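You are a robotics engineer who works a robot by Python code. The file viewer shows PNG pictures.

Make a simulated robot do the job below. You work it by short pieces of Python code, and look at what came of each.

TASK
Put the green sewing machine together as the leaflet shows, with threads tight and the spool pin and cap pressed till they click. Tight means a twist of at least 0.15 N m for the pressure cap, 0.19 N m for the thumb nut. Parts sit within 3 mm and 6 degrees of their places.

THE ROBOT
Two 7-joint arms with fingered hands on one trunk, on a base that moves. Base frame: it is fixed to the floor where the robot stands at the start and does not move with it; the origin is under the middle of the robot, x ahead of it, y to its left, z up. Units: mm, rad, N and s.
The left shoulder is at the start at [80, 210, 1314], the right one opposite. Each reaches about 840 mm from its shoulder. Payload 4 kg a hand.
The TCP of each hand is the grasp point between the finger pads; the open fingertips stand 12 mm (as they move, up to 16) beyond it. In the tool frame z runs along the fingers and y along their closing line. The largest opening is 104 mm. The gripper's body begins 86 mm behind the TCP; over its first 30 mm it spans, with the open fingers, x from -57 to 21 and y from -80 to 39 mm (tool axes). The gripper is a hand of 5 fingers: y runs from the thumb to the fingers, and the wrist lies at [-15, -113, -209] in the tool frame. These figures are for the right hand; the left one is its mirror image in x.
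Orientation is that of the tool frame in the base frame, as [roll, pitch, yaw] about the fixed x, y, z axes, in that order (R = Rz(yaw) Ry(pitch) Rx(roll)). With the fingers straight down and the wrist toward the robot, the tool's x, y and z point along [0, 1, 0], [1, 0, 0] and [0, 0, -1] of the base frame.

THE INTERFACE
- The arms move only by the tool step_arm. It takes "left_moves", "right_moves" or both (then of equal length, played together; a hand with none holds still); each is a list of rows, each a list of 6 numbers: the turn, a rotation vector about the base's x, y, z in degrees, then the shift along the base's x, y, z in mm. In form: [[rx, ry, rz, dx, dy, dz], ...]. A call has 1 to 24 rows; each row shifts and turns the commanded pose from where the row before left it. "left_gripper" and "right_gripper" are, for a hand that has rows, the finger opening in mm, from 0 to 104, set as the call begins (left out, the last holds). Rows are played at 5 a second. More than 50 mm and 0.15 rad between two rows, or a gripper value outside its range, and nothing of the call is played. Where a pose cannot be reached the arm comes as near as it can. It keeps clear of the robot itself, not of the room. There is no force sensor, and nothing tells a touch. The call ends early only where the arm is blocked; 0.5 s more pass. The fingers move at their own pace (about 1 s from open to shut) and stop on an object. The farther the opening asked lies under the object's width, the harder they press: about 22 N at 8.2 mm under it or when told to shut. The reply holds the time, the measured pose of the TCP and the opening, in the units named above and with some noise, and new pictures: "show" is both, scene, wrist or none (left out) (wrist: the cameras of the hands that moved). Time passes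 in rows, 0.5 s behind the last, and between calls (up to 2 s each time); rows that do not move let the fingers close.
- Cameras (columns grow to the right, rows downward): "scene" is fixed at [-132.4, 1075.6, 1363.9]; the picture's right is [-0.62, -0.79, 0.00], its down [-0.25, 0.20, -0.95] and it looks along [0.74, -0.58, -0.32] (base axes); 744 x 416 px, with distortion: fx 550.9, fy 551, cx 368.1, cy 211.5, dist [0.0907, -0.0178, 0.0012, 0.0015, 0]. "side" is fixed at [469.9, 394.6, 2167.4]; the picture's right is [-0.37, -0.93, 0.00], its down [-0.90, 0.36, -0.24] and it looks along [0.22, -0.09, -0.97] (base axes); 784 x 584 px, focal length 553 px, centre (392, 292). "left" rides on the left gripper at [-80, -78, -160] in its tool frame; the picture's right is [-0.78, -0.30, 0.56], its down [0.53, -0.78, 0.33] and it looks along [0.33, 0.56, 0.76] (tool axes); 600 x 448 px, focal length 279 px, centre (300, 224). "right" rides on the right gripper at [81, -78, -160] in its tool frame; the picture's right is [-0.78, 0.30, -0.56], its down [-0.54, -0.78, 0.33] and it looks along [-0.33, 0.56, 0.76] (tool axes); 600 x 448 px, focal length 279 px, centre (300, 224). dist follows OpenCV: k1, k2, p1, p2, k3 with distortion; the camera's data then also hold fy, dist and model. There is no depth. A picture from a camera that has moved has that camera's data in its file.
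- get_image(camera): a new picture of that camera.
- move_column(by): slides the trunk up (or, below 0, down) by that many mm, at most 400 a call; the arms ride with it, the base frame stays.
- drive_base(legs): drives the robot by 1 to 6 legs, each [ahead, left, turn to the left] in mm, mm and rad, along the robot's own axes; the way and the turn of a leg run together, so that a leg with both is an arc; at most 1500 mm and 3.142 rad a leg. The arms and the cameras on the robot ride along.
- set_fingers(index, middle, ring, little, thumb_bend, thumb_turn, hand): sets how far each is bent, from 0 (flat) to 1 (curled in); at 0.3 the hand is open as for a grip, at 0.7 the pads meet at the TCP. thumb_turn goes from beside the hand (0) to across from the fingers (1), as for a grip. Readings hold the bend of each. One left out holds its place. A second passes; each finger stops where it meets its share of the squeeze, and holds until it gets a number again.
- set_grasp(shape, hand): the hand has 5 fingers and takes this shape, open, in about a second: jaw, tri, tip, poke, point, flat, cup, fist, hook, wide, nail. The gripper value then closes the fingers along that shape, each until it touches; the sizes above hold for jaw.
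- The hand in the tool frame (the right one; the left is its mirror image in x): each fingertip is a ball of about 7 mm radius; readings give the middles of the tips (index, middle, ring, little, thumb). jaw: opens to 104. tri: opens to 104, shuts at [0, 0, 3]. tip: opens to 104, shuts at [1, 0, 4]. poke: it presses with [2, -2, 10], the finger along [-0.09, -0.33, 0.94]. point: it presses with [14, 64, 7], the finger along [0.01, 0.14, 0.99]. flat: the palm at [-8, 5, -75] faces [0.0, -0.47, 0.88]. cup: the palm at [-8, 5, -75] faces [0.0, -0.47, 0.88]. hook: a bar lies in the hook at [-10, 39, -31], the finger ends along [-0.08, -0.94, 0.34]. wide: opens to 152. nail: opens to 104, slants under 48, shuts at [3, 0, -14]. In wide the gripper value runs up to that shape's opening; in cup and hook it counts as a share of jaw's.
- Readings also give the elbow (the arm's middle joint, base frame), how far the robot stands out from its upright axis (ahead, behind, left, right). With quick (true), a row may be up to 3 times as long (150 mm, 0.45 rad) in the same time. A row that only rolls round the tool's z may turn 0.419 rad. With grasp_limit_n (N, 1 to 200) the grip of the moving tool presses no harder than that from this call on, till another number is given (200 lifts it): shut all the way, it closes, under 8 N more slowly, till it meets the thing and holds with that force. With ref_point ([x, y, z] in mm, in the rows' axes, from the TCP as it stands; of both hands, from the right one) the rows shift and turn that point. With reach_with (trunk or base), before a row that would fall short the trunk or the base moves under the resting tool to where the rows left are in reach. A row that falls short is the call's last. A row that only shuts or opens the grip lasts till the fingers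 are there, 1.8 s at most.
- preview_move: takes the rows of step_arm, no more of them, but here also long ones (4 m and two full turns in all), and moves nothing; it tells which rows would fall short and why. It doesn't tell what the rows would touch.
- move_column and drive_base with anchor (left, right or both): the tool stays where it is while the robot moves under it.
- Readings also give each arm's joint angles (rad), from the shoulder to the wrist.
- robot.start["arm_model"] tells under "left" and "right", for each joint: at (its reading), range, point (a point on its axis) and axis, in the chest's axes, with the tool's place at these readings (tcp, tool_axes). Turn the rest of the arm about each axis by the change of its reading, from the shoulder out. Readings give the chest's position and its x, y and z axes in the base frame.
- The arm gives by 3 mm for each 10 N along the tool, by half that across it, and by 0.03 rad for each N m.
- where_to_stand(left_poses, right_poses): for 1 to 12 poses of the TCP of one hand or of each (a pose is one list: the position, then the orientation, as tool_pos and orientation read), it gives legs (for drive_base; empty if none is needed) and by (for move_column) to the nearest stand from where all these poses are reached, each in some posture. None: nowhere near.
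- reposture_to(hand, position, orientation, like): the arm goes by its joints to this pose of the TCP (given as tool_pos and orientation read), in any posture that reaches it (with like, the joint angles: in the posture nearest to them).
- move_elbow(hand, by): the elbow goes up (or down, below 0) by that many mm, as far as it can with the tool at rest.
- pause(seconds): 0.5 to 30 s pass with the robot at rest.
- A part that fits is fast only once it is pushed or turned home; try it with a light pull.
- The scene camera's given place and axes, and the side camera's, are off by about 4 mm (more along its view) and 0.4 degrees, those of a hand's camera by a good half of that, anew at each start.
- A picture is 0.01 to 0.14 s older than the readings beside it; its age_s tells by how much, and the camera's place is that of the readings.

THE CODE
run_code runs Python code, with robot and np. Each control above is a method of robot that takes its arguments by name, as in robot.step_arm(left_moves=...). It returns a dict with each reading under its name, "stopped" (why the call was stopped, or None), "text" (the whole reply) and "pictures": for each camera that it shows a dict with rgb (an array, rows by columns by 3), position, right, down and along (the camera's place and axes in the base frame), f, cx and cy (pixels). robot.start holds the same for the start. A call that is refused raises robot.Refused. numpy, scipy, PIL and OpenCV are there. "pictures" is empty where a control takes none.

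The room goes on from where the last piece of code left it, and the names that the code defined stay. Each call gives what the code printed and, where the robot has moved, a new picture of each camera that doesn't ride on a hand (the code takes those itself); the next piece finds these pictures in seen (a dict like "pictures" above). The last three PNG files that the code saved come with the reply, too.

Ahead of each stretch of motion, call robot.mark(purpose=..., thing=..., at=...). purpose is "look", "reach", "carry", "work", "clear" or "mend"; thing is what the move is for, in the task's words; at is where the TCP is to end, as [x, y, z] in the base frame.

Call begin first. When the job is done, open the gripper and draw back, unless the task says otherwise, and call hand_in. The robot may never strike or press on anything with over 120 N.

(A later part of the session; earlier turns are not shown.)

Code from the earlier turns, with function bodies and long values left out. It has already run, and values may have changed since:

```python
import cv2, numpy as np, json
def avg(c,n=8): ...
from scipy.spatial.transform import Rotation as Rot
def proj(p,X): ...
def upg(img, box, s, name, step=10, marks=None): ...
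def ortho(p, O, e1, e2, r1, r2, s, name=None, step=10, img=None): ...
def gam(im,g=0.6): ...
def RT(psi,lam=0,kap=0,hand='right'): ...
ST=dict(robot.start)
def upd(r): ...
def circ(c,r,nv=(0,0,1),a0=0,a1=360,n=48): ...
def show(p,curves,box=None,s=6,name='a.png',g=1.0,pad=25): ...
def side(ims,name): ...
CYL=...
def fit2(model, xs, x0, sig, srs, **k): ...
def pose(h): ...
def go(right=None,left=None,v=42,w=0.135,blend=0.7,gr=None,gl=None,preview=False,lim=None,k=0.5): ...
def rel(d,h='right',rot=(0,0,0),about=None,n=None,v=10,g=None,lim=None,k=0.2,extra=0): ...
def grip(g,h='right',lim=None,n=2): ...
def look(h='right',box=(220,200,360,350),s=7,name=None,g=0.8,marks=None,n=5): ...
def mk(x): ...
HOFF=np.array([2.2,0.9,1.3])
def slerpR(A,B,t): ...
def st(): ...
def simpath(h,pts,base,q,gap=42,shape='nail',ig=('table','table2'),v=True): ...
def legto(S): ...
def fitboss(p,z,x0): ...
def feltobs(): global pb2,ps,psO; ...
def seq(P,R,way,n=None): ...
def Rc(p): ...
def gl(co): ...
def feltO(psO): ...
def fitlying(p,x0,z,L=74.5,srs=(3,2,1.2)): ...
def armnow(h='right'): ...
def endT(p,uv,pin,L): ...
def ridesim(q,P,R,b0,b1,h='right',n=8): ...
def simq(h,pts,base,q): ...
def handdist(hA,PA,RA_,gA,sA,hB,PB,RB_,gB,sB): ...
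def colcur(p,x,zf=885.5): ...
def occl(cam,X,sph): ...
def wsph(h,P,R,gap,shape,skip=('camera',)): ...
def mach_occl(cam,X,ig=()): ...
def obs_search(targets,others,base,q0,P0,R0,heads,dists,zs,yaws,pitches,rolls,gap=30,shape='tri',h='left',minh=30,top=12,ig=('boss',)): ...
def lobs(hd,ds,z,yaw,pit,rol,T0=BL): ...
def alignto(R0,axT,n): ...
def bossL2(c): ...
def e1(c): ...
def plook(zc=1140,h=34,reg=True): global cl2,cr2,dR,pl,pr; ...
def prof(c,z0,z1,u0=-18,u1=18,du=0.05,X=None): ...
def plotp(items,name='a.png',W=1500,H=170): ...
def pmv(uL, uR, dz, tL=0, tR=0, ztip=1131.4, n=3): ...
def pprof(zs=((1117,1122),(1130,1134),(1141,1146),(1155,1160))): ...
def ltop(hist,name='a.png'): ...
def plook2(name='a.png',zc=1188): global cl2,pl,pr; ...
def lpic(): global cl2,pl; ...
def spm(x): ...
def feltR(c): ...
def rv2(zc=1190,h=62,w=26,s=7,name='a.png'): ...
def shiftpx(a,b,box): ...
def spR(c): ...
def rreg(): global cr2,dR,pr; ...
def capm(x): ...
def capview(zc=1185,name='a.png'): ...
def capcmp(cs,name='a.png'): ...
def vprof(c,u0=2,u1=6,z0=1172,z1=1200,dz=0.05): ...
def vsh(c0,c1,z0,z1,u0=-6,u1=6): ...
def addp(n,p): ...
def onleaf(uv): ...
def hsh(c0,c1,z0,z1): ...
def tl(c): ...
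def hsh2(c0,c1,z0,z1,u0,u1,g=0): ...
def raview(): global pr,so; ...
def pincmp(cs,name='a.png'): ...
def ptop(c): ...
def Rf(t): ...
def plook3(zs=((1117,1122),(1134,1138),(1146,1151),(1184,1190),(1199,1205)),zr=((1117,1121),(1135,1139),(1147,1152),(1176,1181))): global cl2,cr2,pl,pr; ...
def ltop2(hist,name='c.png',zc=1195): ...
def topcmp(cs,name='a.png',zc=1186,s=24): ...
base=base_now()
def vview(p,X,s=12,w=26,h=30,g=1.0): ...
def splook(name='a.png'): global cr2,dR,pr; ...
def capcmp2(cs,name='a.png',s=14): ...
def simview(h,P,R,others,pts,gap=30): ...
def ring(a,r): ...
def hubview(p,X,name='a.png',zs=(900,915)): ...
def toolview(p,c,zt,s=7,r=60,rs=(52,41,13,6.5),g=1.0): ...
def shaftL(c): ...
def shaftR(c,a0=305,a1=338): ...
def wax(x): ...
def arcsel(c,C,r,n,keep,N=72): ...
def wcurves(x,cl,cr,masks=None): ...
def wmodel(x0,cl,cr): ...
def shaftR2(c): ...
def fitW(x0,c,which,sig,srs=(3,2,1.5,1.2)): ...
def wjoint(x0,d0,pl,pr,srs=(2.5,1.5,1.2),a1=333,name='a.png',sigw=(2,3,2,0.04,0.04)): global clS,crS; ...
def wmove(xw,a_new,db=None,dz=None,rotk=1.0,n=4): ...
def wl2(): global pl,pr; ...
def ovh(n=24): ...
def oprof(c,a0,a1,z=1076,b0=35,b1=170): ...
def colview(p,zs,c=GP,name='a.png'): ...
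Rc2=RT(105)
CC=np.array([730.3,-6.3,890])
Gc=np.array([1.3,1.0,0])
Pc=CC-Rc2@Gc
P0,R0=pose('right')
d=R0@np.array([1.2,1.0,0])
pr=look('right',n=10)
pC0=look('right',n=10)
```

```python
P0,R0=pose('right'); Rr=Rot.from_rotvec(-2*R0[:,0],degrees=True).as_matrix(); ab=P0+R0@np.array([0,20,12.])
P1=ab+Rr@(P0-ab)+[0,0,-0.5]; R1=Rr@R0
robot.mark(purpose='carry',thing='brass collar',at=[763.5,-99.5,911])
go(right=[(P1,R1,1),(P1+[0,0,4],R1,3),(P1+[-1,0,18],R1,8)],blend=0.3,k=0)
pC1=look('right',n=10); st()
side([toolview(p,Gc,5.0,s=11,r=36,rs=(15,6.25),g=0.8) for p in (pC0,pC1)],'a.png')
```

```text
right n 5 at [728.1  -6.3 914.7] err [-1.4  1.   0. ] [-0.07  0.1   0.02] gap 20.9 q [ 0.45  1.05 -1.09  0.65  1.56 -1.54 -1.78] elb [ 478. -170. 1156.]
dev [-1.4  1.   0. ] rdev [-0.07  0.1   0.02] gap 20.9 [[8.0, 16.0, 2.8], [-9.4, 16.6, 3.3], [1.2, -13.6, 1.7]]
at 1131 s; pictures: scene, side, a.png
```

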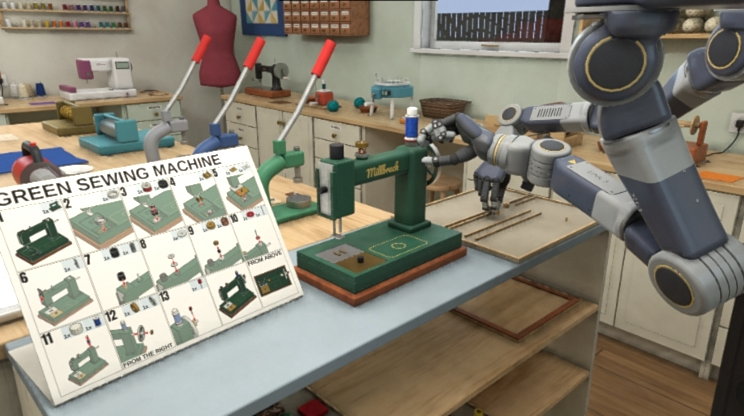

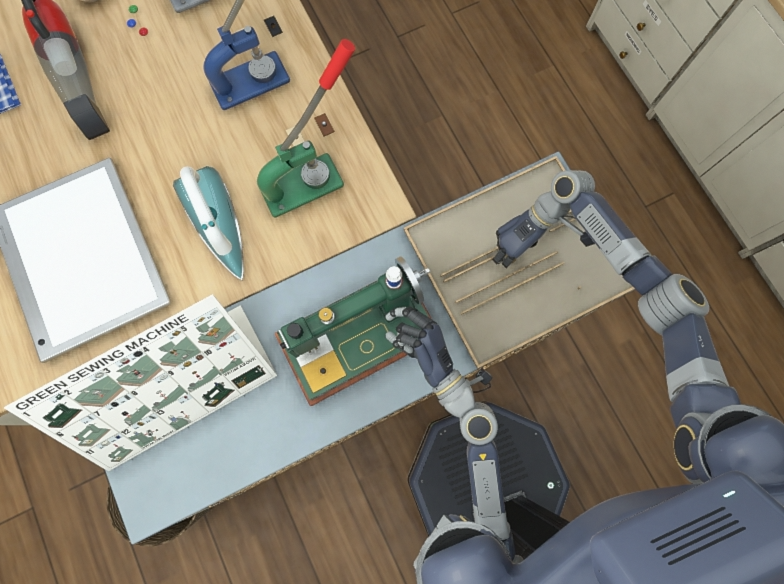

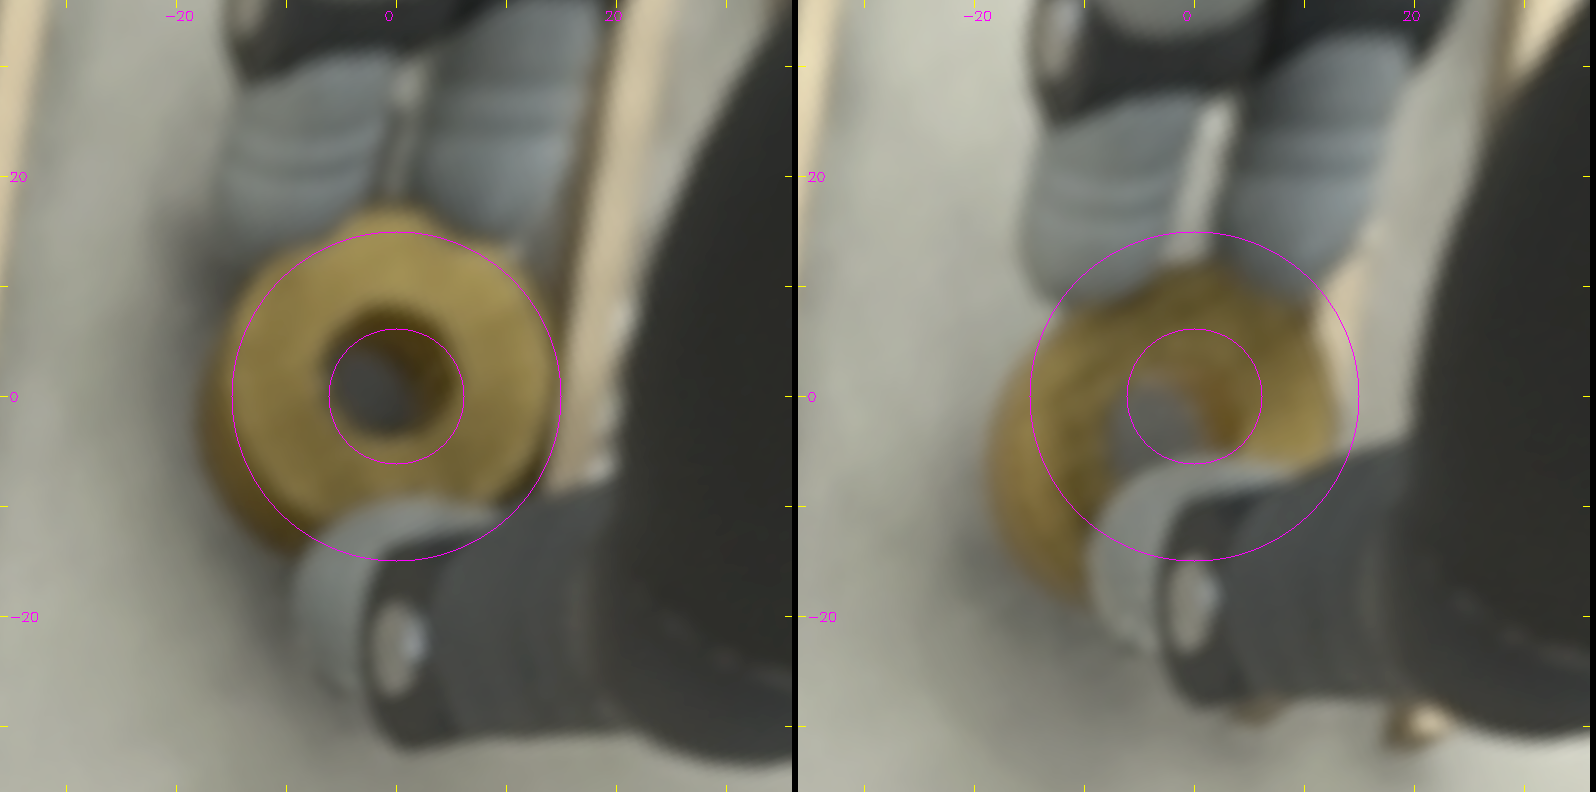

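```python
sc=avg('scene',16)
a=upg(gam(pC1['rgb'],0.7),(255,235,325,315),10,None)
b=upg(sc['rgb'],(470,190,520,230),16,None)
side([a,b],'a.png')
```

```text
at 1131 s; pictures: a.png
```

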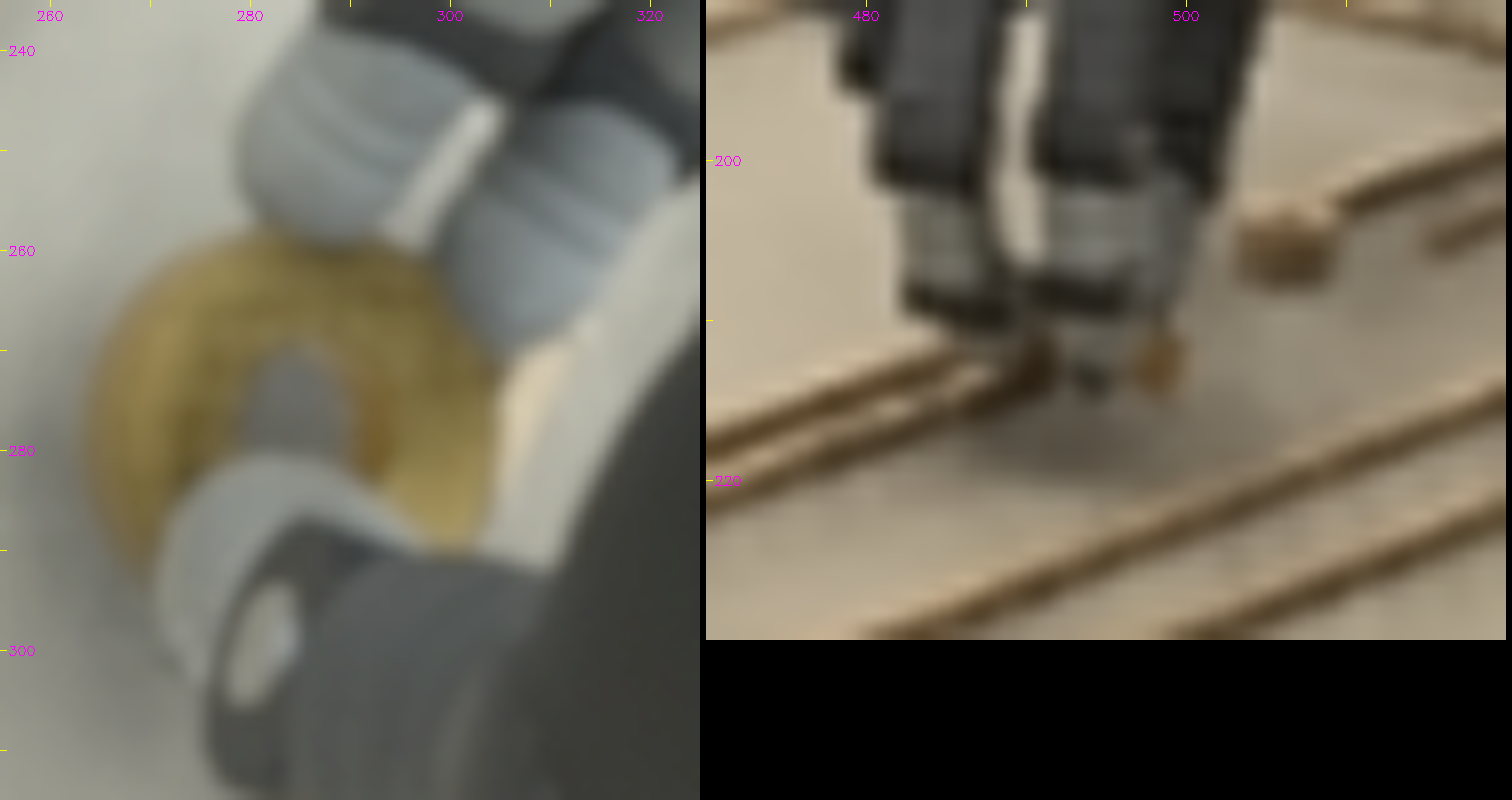

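```python
P0,R0=pose('right')
Pt=np.array([755.0,5.0,P0[2]+3])
robot.mark(purpose='mend',thing='brass collar',at=[755,5,906])
go(right=[(P0+[3,2,3.5],R0,4),(Pt,R0,8),(np.r_[Pt[:2],912.0],R0,4)],blend=0.5,k=0)
pC2=look('right',n=10); st(); sc=avg('scene',12)
side([toolview(pC2,Gc,10.0,s=11,r=36,rs=(15,6.25),g=0.8),upg(sc['rgb'],(465,188,515,228),16,None)],'a.png')
```

```text
right n 7 at [754.9   5.6 911.7] err [-0.1  0.6 -0.3] [-0.09  0.14 -0.06] gap 21.6 q [ 0.3   1.12 -1.04  0.4   1.59 -1.52 -1.87] elb [ 504. -137. 1176.]
dev [-0.1  0.6 -0.3] rdev [-0.09  0.14 -0.06] gap 21.6 [[7.8, 16.4, 4.2], [-9.2, 16.8, 4.3], [0.5, -17.5, 3.0]]
at 1133 s; pictures: scene, side, a.png
```

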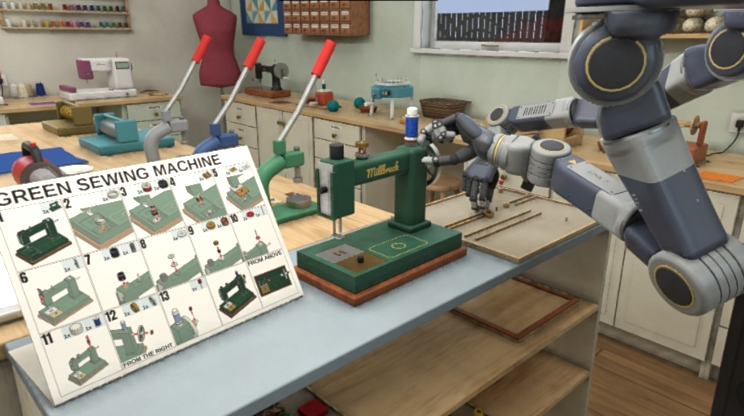

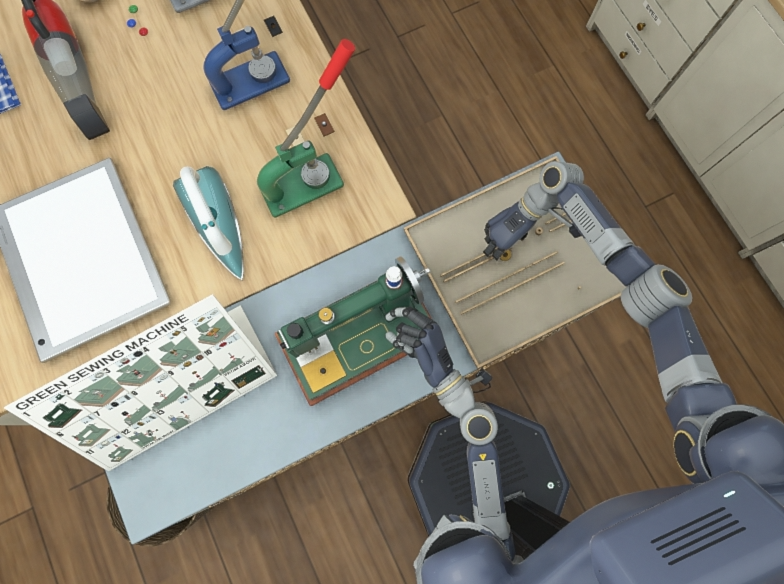

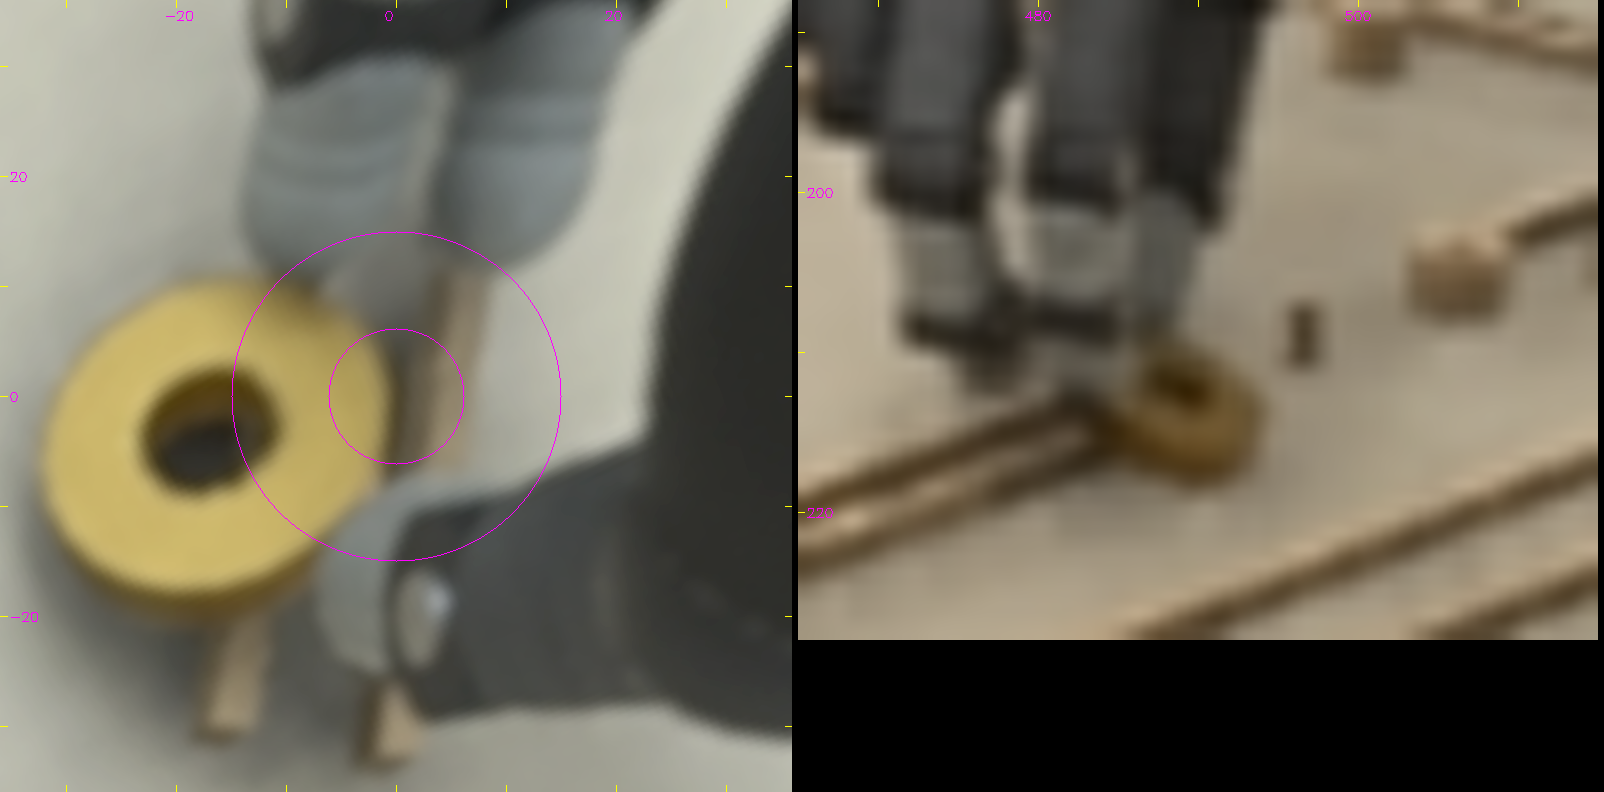

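```python
ims=[]
for z in (890.4,897):
    im=gam(ortho(pC2,np.array([745,0,z]),np.array([0,-1.,0]),np.array([1.,0,0]),(-36,36),(-36,36),11,step=10),0.8).copy(); ims.append(im)
side(ims,'a.png')
def colmod(x,c):
    C=x[:3]; n=np.array([x[3],x[4],1.]); n/=np.linalg.norm(n); return C,n
x0=np.array([739,-1,897.5,-0.28,0.0])
def mod(x):
    C,n=colmod(x,pC2); X,T=circ(C,14.6,n,0,360,48); X2,T2=circ(C,6.3,n,0,360,20)
    return [(pC2,(X[mk],T[mk])),(pC2,(X2,T2))]
C,n=colmod(x0,pC2); U=proj(pC2,circ(C,14.6,n,0,360,48)[0]); mk=np.ones(48,bool)
show(pC2,[m[1] for m in mod(x0)],s=10,name='b.png',pad=12,g=0.8);
```

```text
at 1133 s; pictures: a.png, b.png
```

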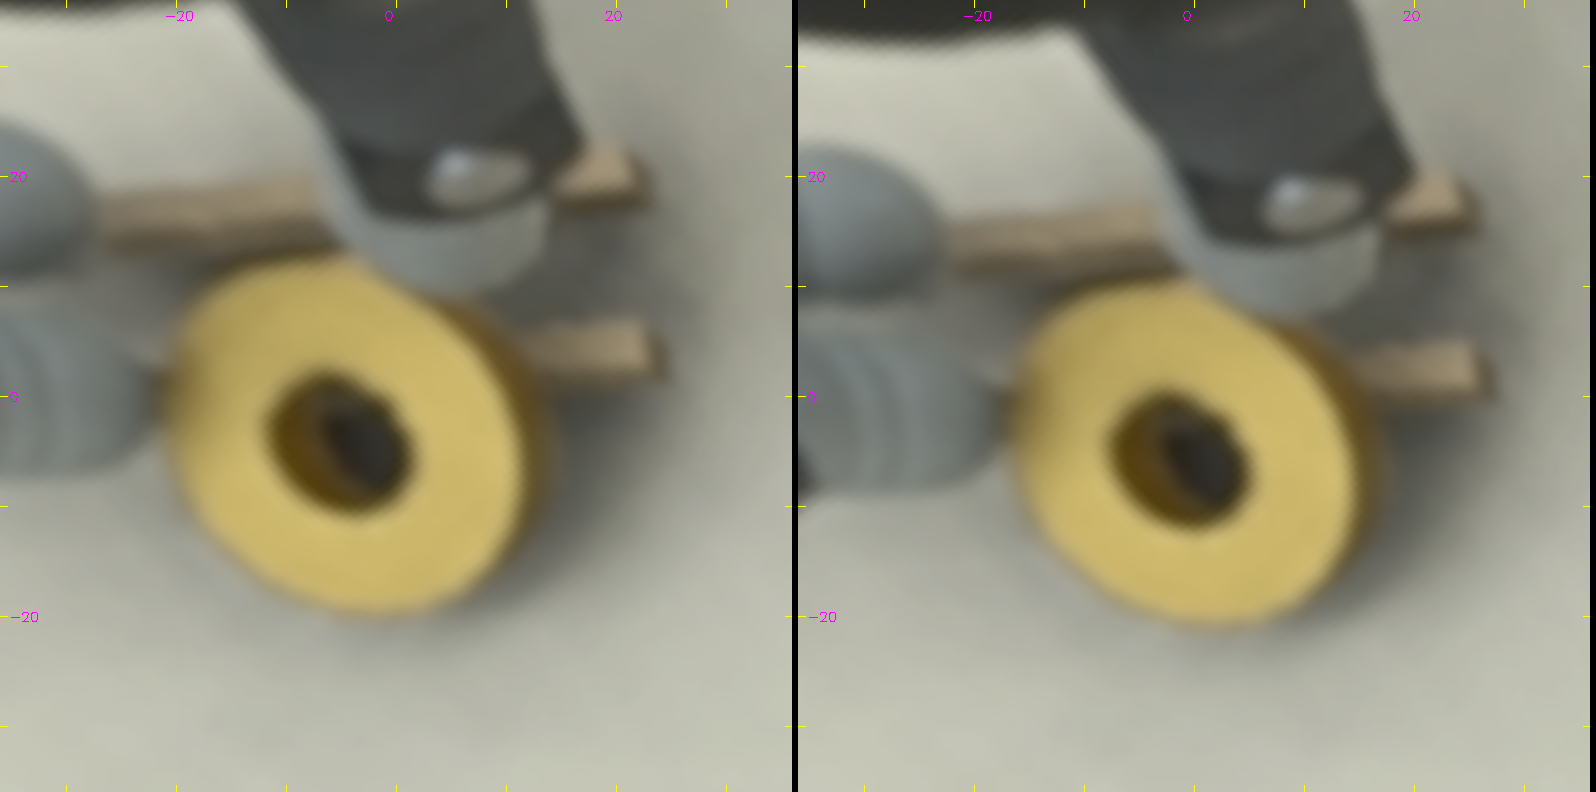

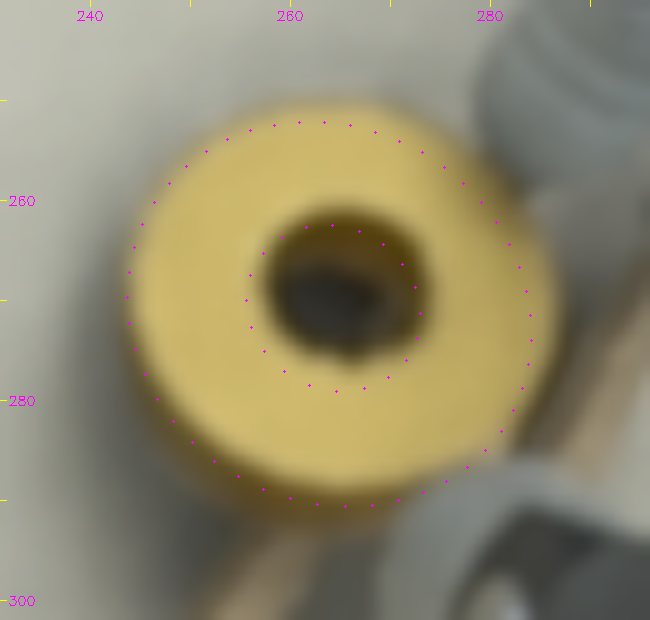

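```python
P0,R0=pose('right'); q0=np.array(ST['right_joint angles'])
Rc3=RT(4); Pq=np.array([745.5,1.5,900.8])-Rc3@np.array([2.0,0,0]); print(Pq)
CYL['collar']=(740.5,1.2,16,885,902)
wr=[(P0+[0,0,10],R0,6),(np.r_[(P0[:2]+Pq[:2])/2,926],slerpR(R0,Rc3,0.5)),(np.r_[Pq[:2],922],Rc3),(Pq,Rc3,7)]
pts=seq(P0,R0,wr); simpath('right',pts,base,q0,48,'tri',ig=('table','collar')); simq('right',pts,base,q0)
robot.mark(purpose='mend',thing='brass collar',at=[float(x) for x in Pq])
go(right=wr,w=0.14,gr=48,blend=0.6)
pr=look('right',n=10); st()
def trayview(p,zs=(890.4,897),X=(750,0),name='a.png'):
    side([gam(ortho(p,np.array([X[0],X[1],z]),np.array([0,-1.,0]),np.array([1.,0,0]),(-36,36),(-44,40),10,step=10),0.8) for z in zs],name)
trayview(pr)
```

```text
[745.64   -0.495 900.8  ]
arm (112.9, 'j7', 'collar', 19) hand (21.1, 'thumb', 'peg', 0) ikerr 0.0001 margin 0.35 q [ 0.71  0.63 -1.2   1.42  0.31 -1.07  0.46] elb [ 374. -168. 1066.]
  max step [0.07 0.05 0.02 0.14 0.14 0.07 0.19] q1max 0.78 q6 -1.53 -1.01
right n 19 at [746.1   0.4 900.6] err [ 0.5  0.9 -0.2] [-0.01  0.5   0.07] gap 48.1 q [ 0.7   0.63 -1.2   1.42  0.32 -1.08  0.46] elb [ 376. -168. 1070.]
dev [ 0.3  0.4 -0.1] rdev [-0.01  0.25  0.03] gap 48.1 [[8.5, 31.8, 4.6], [-8.9, 30.5, 3.8], [-0.4, -32.2, 2.8]]
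at 1138 s; pictures: scene, side, a.png
```

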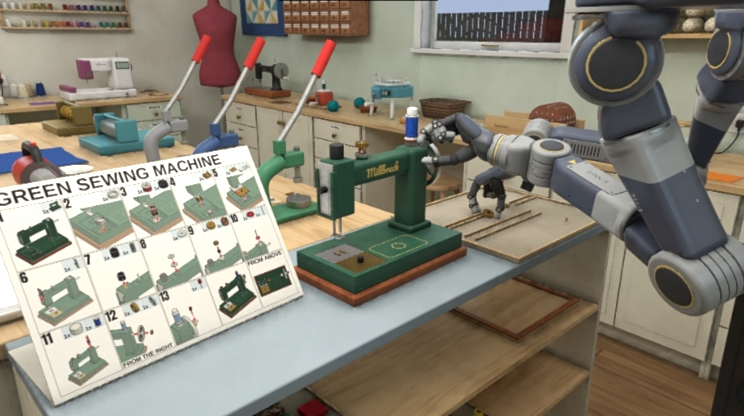

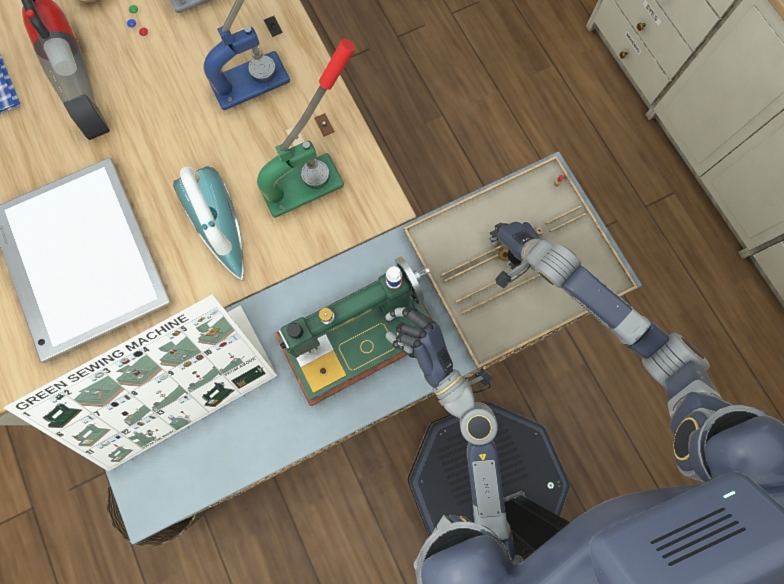

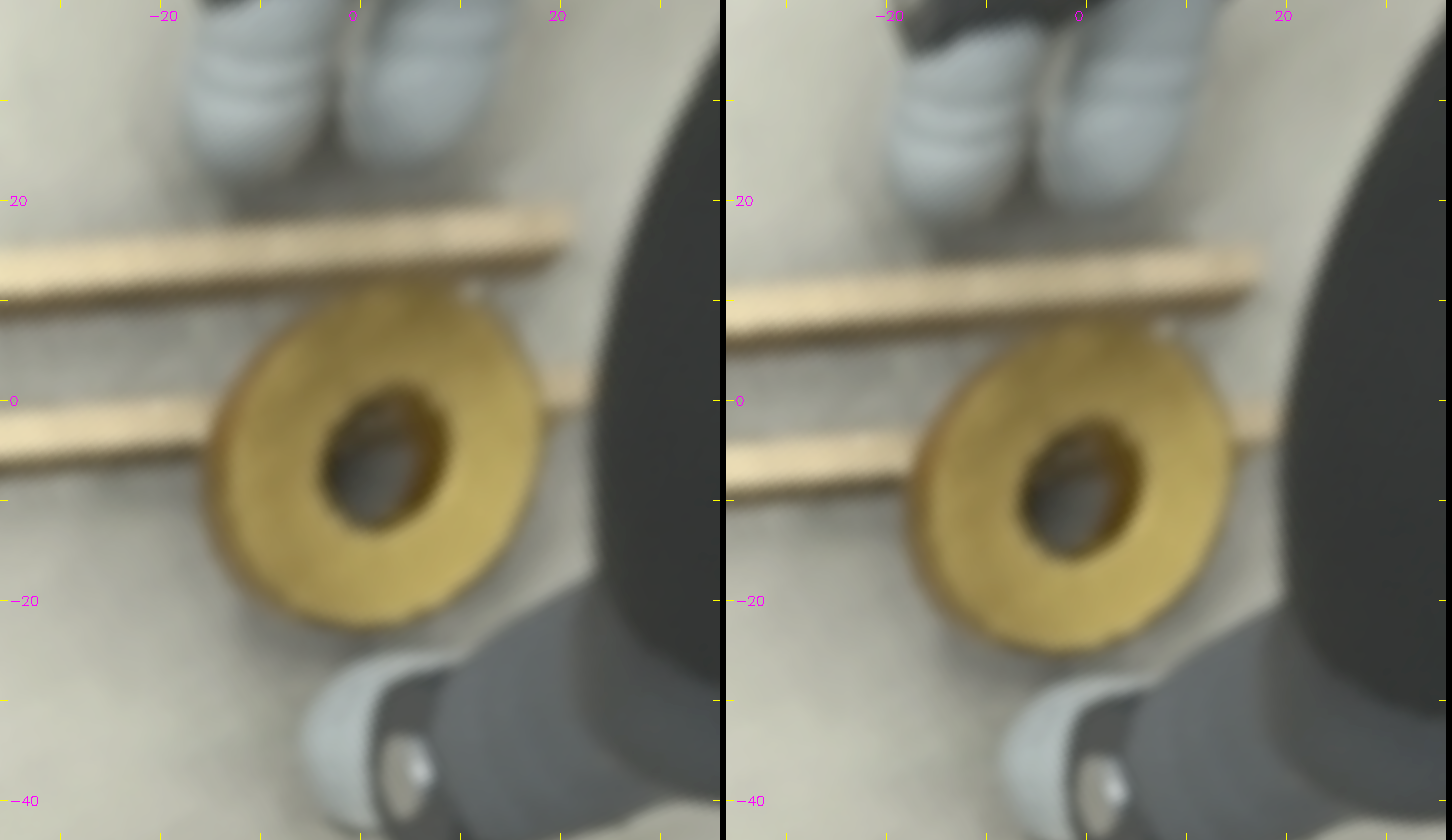

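```python
P0,R0=pose('right'); e=R0[:,1]
robot.mark(purpose='mend',thing='brass collar',at=[float(x) for x in P0+12.5*e])
go(right=[(P0+3*e+[0,0,-0.8],R0,3),(P0+12.5*e+[0,0,-0.8],R0,2.5)],blend=0.4,k=0)
pr=look('right',n=10); st(); trayview(pr)
```

```text
right n 6 at [756.7   1.9 900.5] err [-1.6  1.1  0.7] [-0.    0.18  0.04] gap 48.5 q [ 0.66  0.66 -1.18  1.38  0.34 -1.06  0.46] elb [ 385. -170. 1073.]
dev [-1.6  1.1  0.7] rdev [-0.    0.18  0.04] gap 48.5 [[8.5, 31.8, 4.6], [-8.9, 30.5, 3.8], [0.0, -33.7, 3.6]]
at 1139 s; pictures: scene, side, a.png
```

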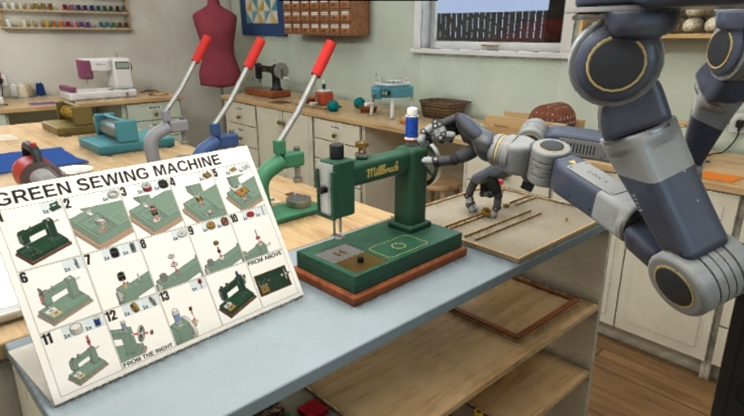

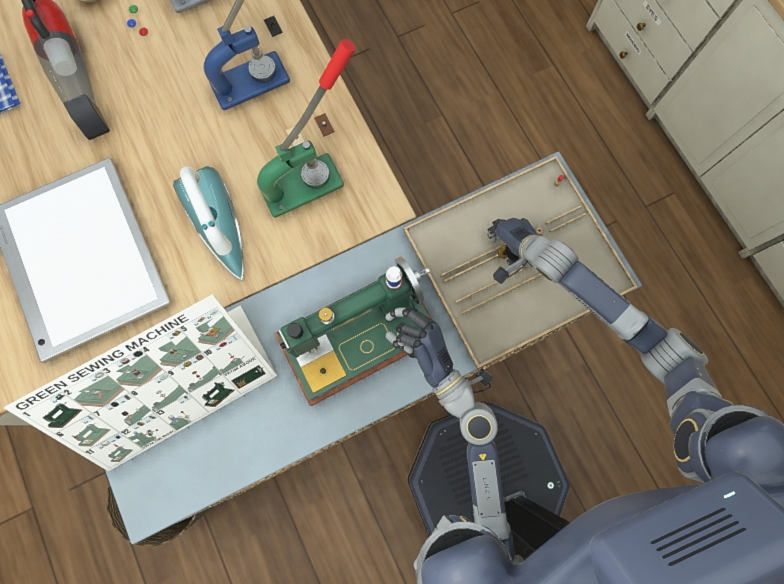

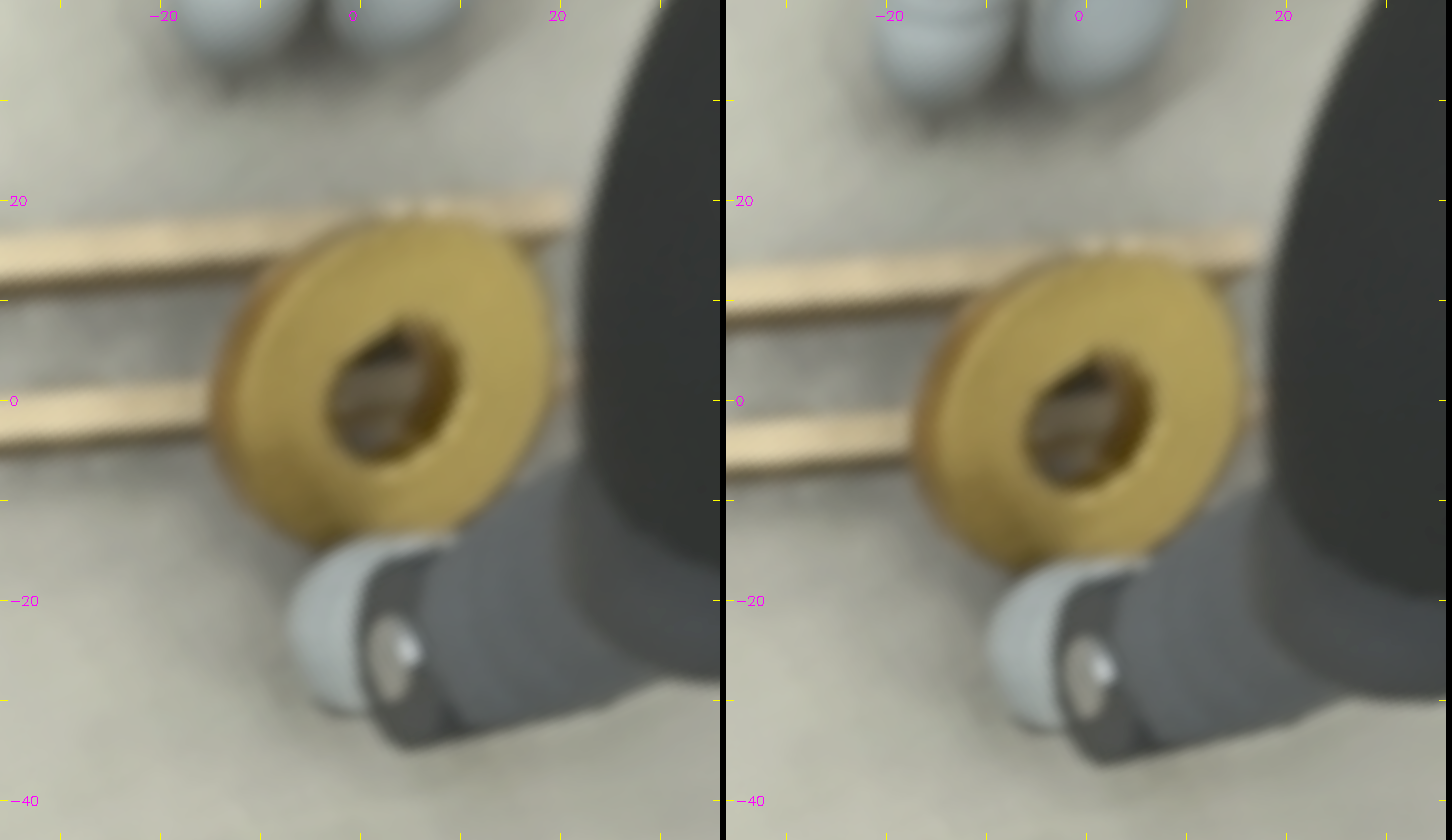

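```python
P0,R0=pose('right')
robot.mark(purpose='mend',thing='brass collar',at=[float(x) for x in P0+5.5*e+[0,0,2]])
go(right=[(P0+2*e,R0,2),(P0+5.5*e+[0,0,2.2],R0,2)],blend=0.4,k=0)
pr=look('right',n=10); st(); trayview(pr,zs=(890.4,898.1))
```

```text
right n 4 at [763.2   1.4 903.2] err [-0.6  0.2  1.2] [-0.05  0.25  0.08] gap 47.6 q [ 0.64  0.68 -1.17  1.35  0.35 -1.06  0.46] elb [ 389. -167. 1075.]
dev [-0.6  0.2  1.1] rdev [-0.05  0.24  0.08] gap 47.6 [[8.5, 31.8, 4.6], [-8.9, 30.5, 3.8], [0.2, -31.8, 4.5]]
at 1141 s; pictures: scene, side, a.png
```

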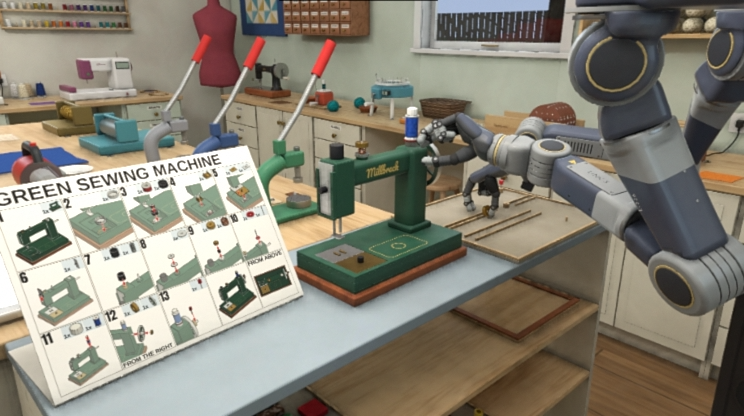

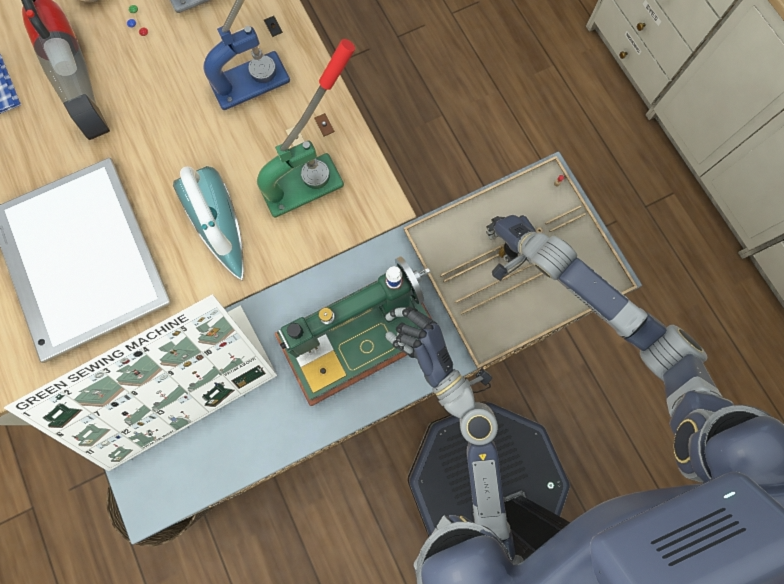

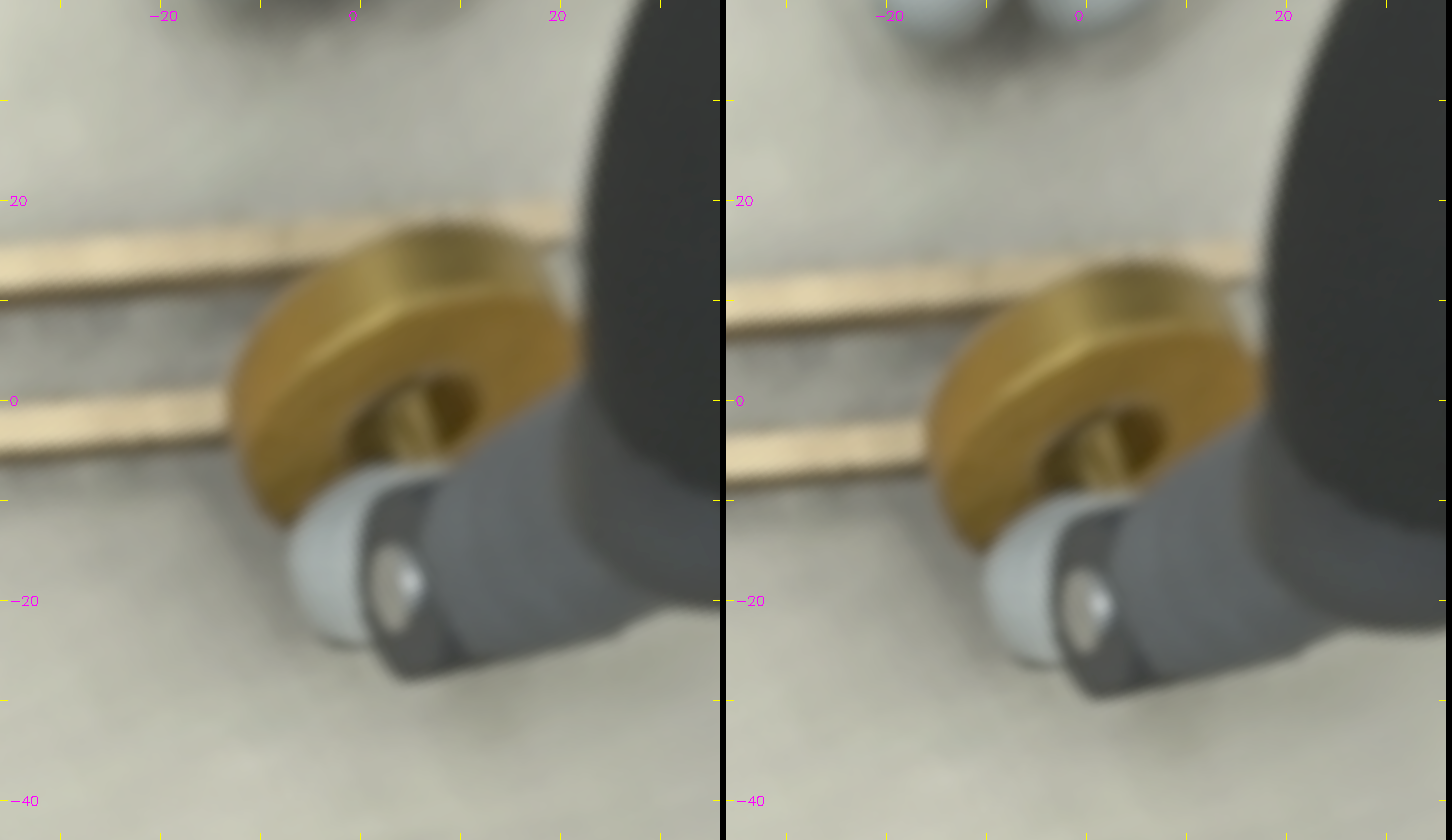

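```python
P0,R0=pose('right')
robot.mark(purpose='mend',thing='brass collar',at=[float(x) for x in P0-7*e])
go(right=[(P0-2.5*e+[0,0,0.5],R0,1.3),(P0-7*e+[0,0,-0.5],R0,3)],blend=0.4,k=0)
pr=look('right',n=10); st(); trayview(pr,zs=(890.4,898.1))
```

```text
right n 5 at [756.6   1.4 902.4] err [-0.3  0.7  0.9] [0.01 0.23 0.11] gap 49.3 q [ 0.67  0.67 -1.19  1.38  0.34 -1.07  0.47] elb [ 384. -168. 1070.]
dev [-0.3  0.7  0.9] rdev [0.01 0.23 0.11] gap 49.3 [[8.5, 31.8, 4.6], [-8.9, 30.5, 3.8], [0.7, -31.8, 2.2]]
at 1142 s; pictures: scene, side, a.png
```

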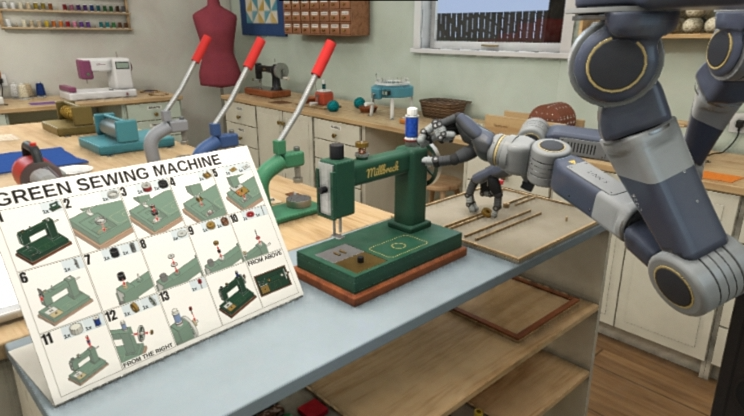

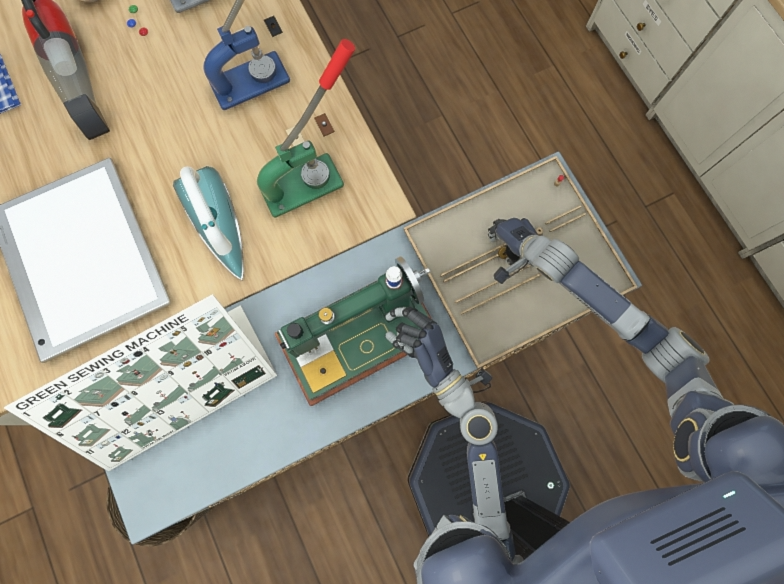

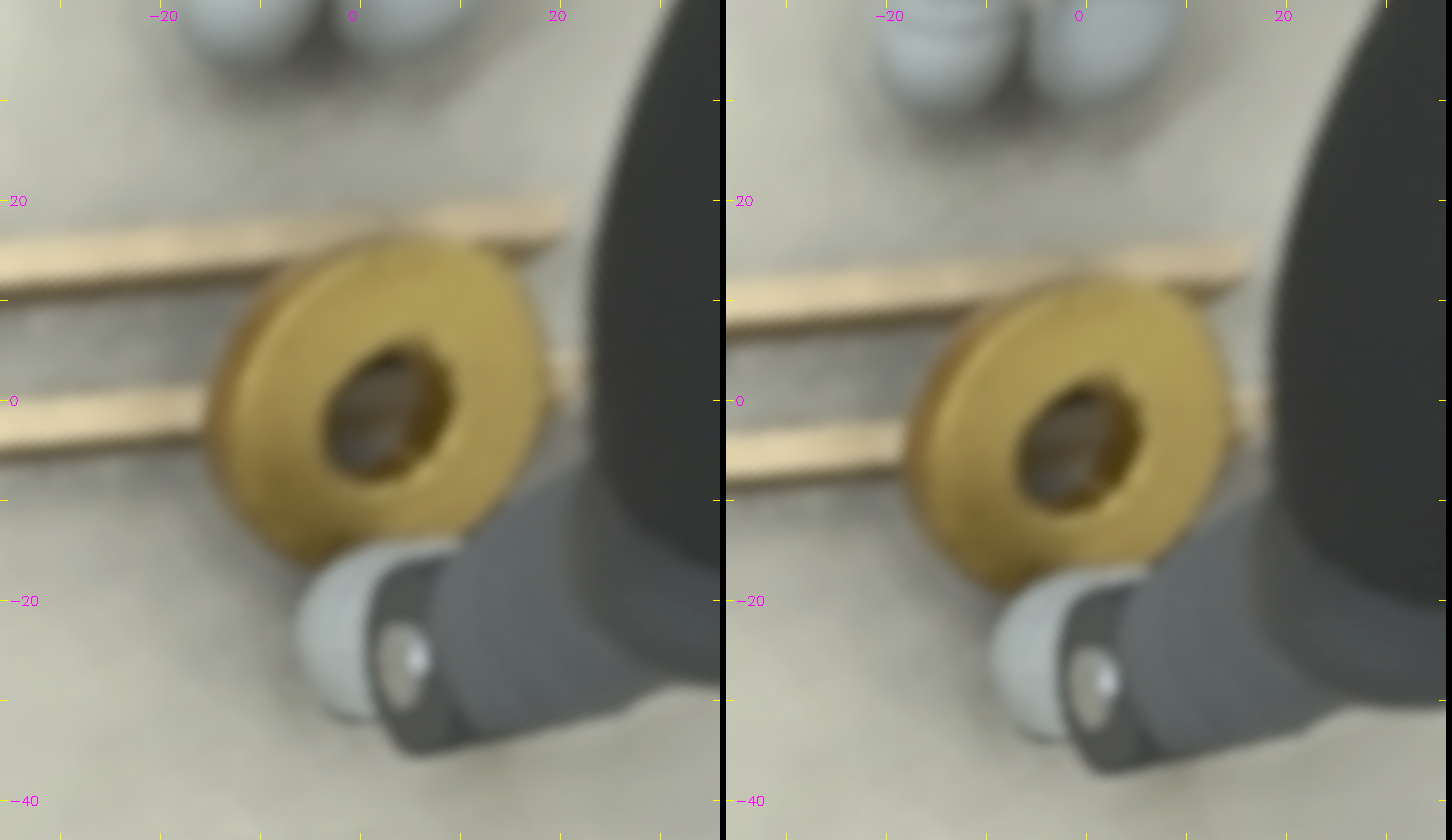

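```python
pT=pr
def colfit(p,x0,keep,sig=(3,3,0.01,0.2,0.1),r=14.5):
    def cv(x):
        n=np.array([x[3],x[4],1.]); n/=np.linalg.norm(n); E1=np.cross([0,1.,0],n); E1/=np.linalg.norm(E1); E2=np.cross(n,E1); o=[]
        for rr,N in ((r,48),(6.4,24)):
            t=np.linspace(0,2*np.pi,N,endpoint=False)[:,None]; o.append((x[:3]+rr*(np.cos(t)*E1+np.sin(t)*E2),-np.sin(t)*E1+np.cos(t)*E2))
        return o
    mk=keep(proj(p,cv(x0)[0][0]))
    mod=lambda x:[(p,(cv(x)[0][0][mk],cv(x)[0][1][mk])),(p,cv(x)[1])]
    x=fit2(mod,x0,x0,sig,(3,2,1.5,1.2)); print(x.round(2),'tilt',np.degrees(np.arctan(x[3:5])).round(1),fit2.info)
    return x,show(p,[m[1] for m in mod(x)],s=10,name=None,pad=10,g=0.8)
xa,ia=colfit(pC2,np.array([739.3,1.2,897.5,-0.3,0]),lambda U:np.ones(len(U),bool))
xb,ib=colfit(pT,np.array([746.3,0.7,898.1,-0.4,0]),lambda U:(U[:,1]<np.percentile(U[:,1],68)))
side([ia,ib],'a.png')
sc=avg('scene',12); upg(sc['rgb'],(462,192,512,226),18,'b.png');
```

```text
[738.85   0.46 897.5   -0.4   -0.08] tilt [-21.8  -4.4] (62, 0.19)
[745.54   0.77 898.1   -0.61   0.06] tilt [-31.2   3.6] (46, 0.28)
at 1142 s; pictures: a.png, b.png
```

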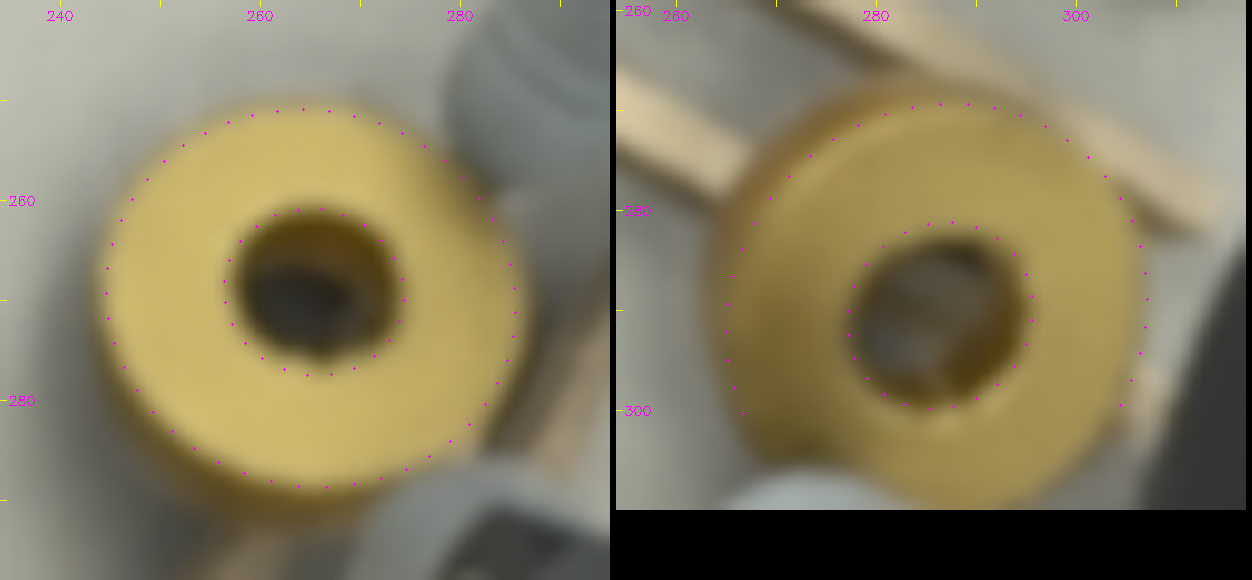

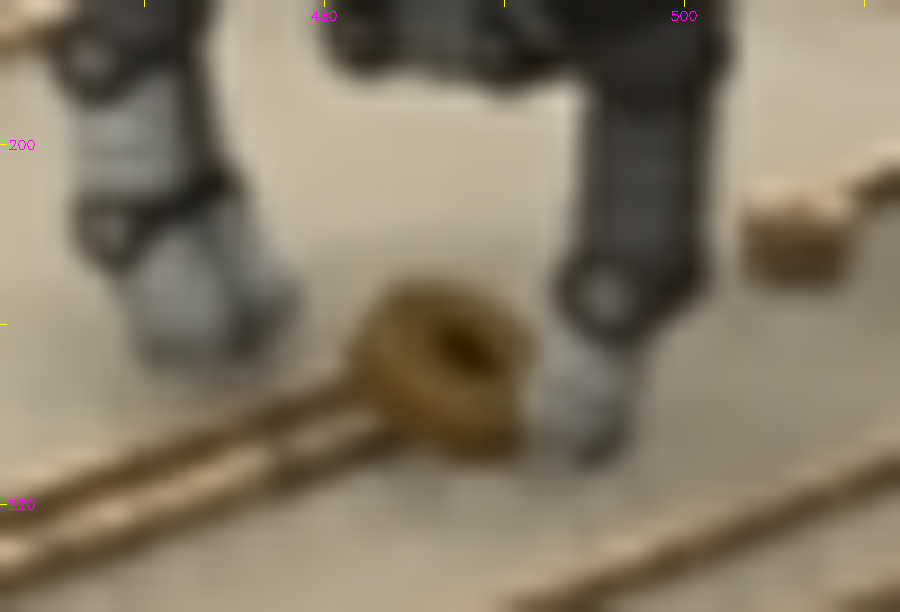

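```python
P0,R0=pose('right')
Pn=P0+9*e; Pn[2]=916
robot.mark(purpose='mend',thing='brass collar',at=[float(x) for x in Pn])
go(right=[(P0-1*e+[0,0,8],R0,5),(Pn,R0,5)],blend=0.5,k=0)
pr=look('right',n=10); st(); trayview(pr,zs=(893.3,899.5))
sc=avg('scene',12); upg(sc['rgb'],(462,192,512,226),18,'b.png');
```

```text
right n 5 at [765.3   2.8 916.7] err [-0.6  1.5  0.7] [0.02 0.22 0.1 ] gap 49.3 q [ 0.64  0.71 -1.16  1.37  0.37 -1.1   0.47] elb [ 396. -170. 1081.]
dev [-0.6  1.5  0.7] rdev [0.02 0.22 0.1 ] gap 49.3 [[8.5, 31.8, 4.6], [-8.9, 30.5, 3.8], [0.7, -31.8, 2.2]]
at 1144 s; pictures: scene, side, a.png, b.png
```

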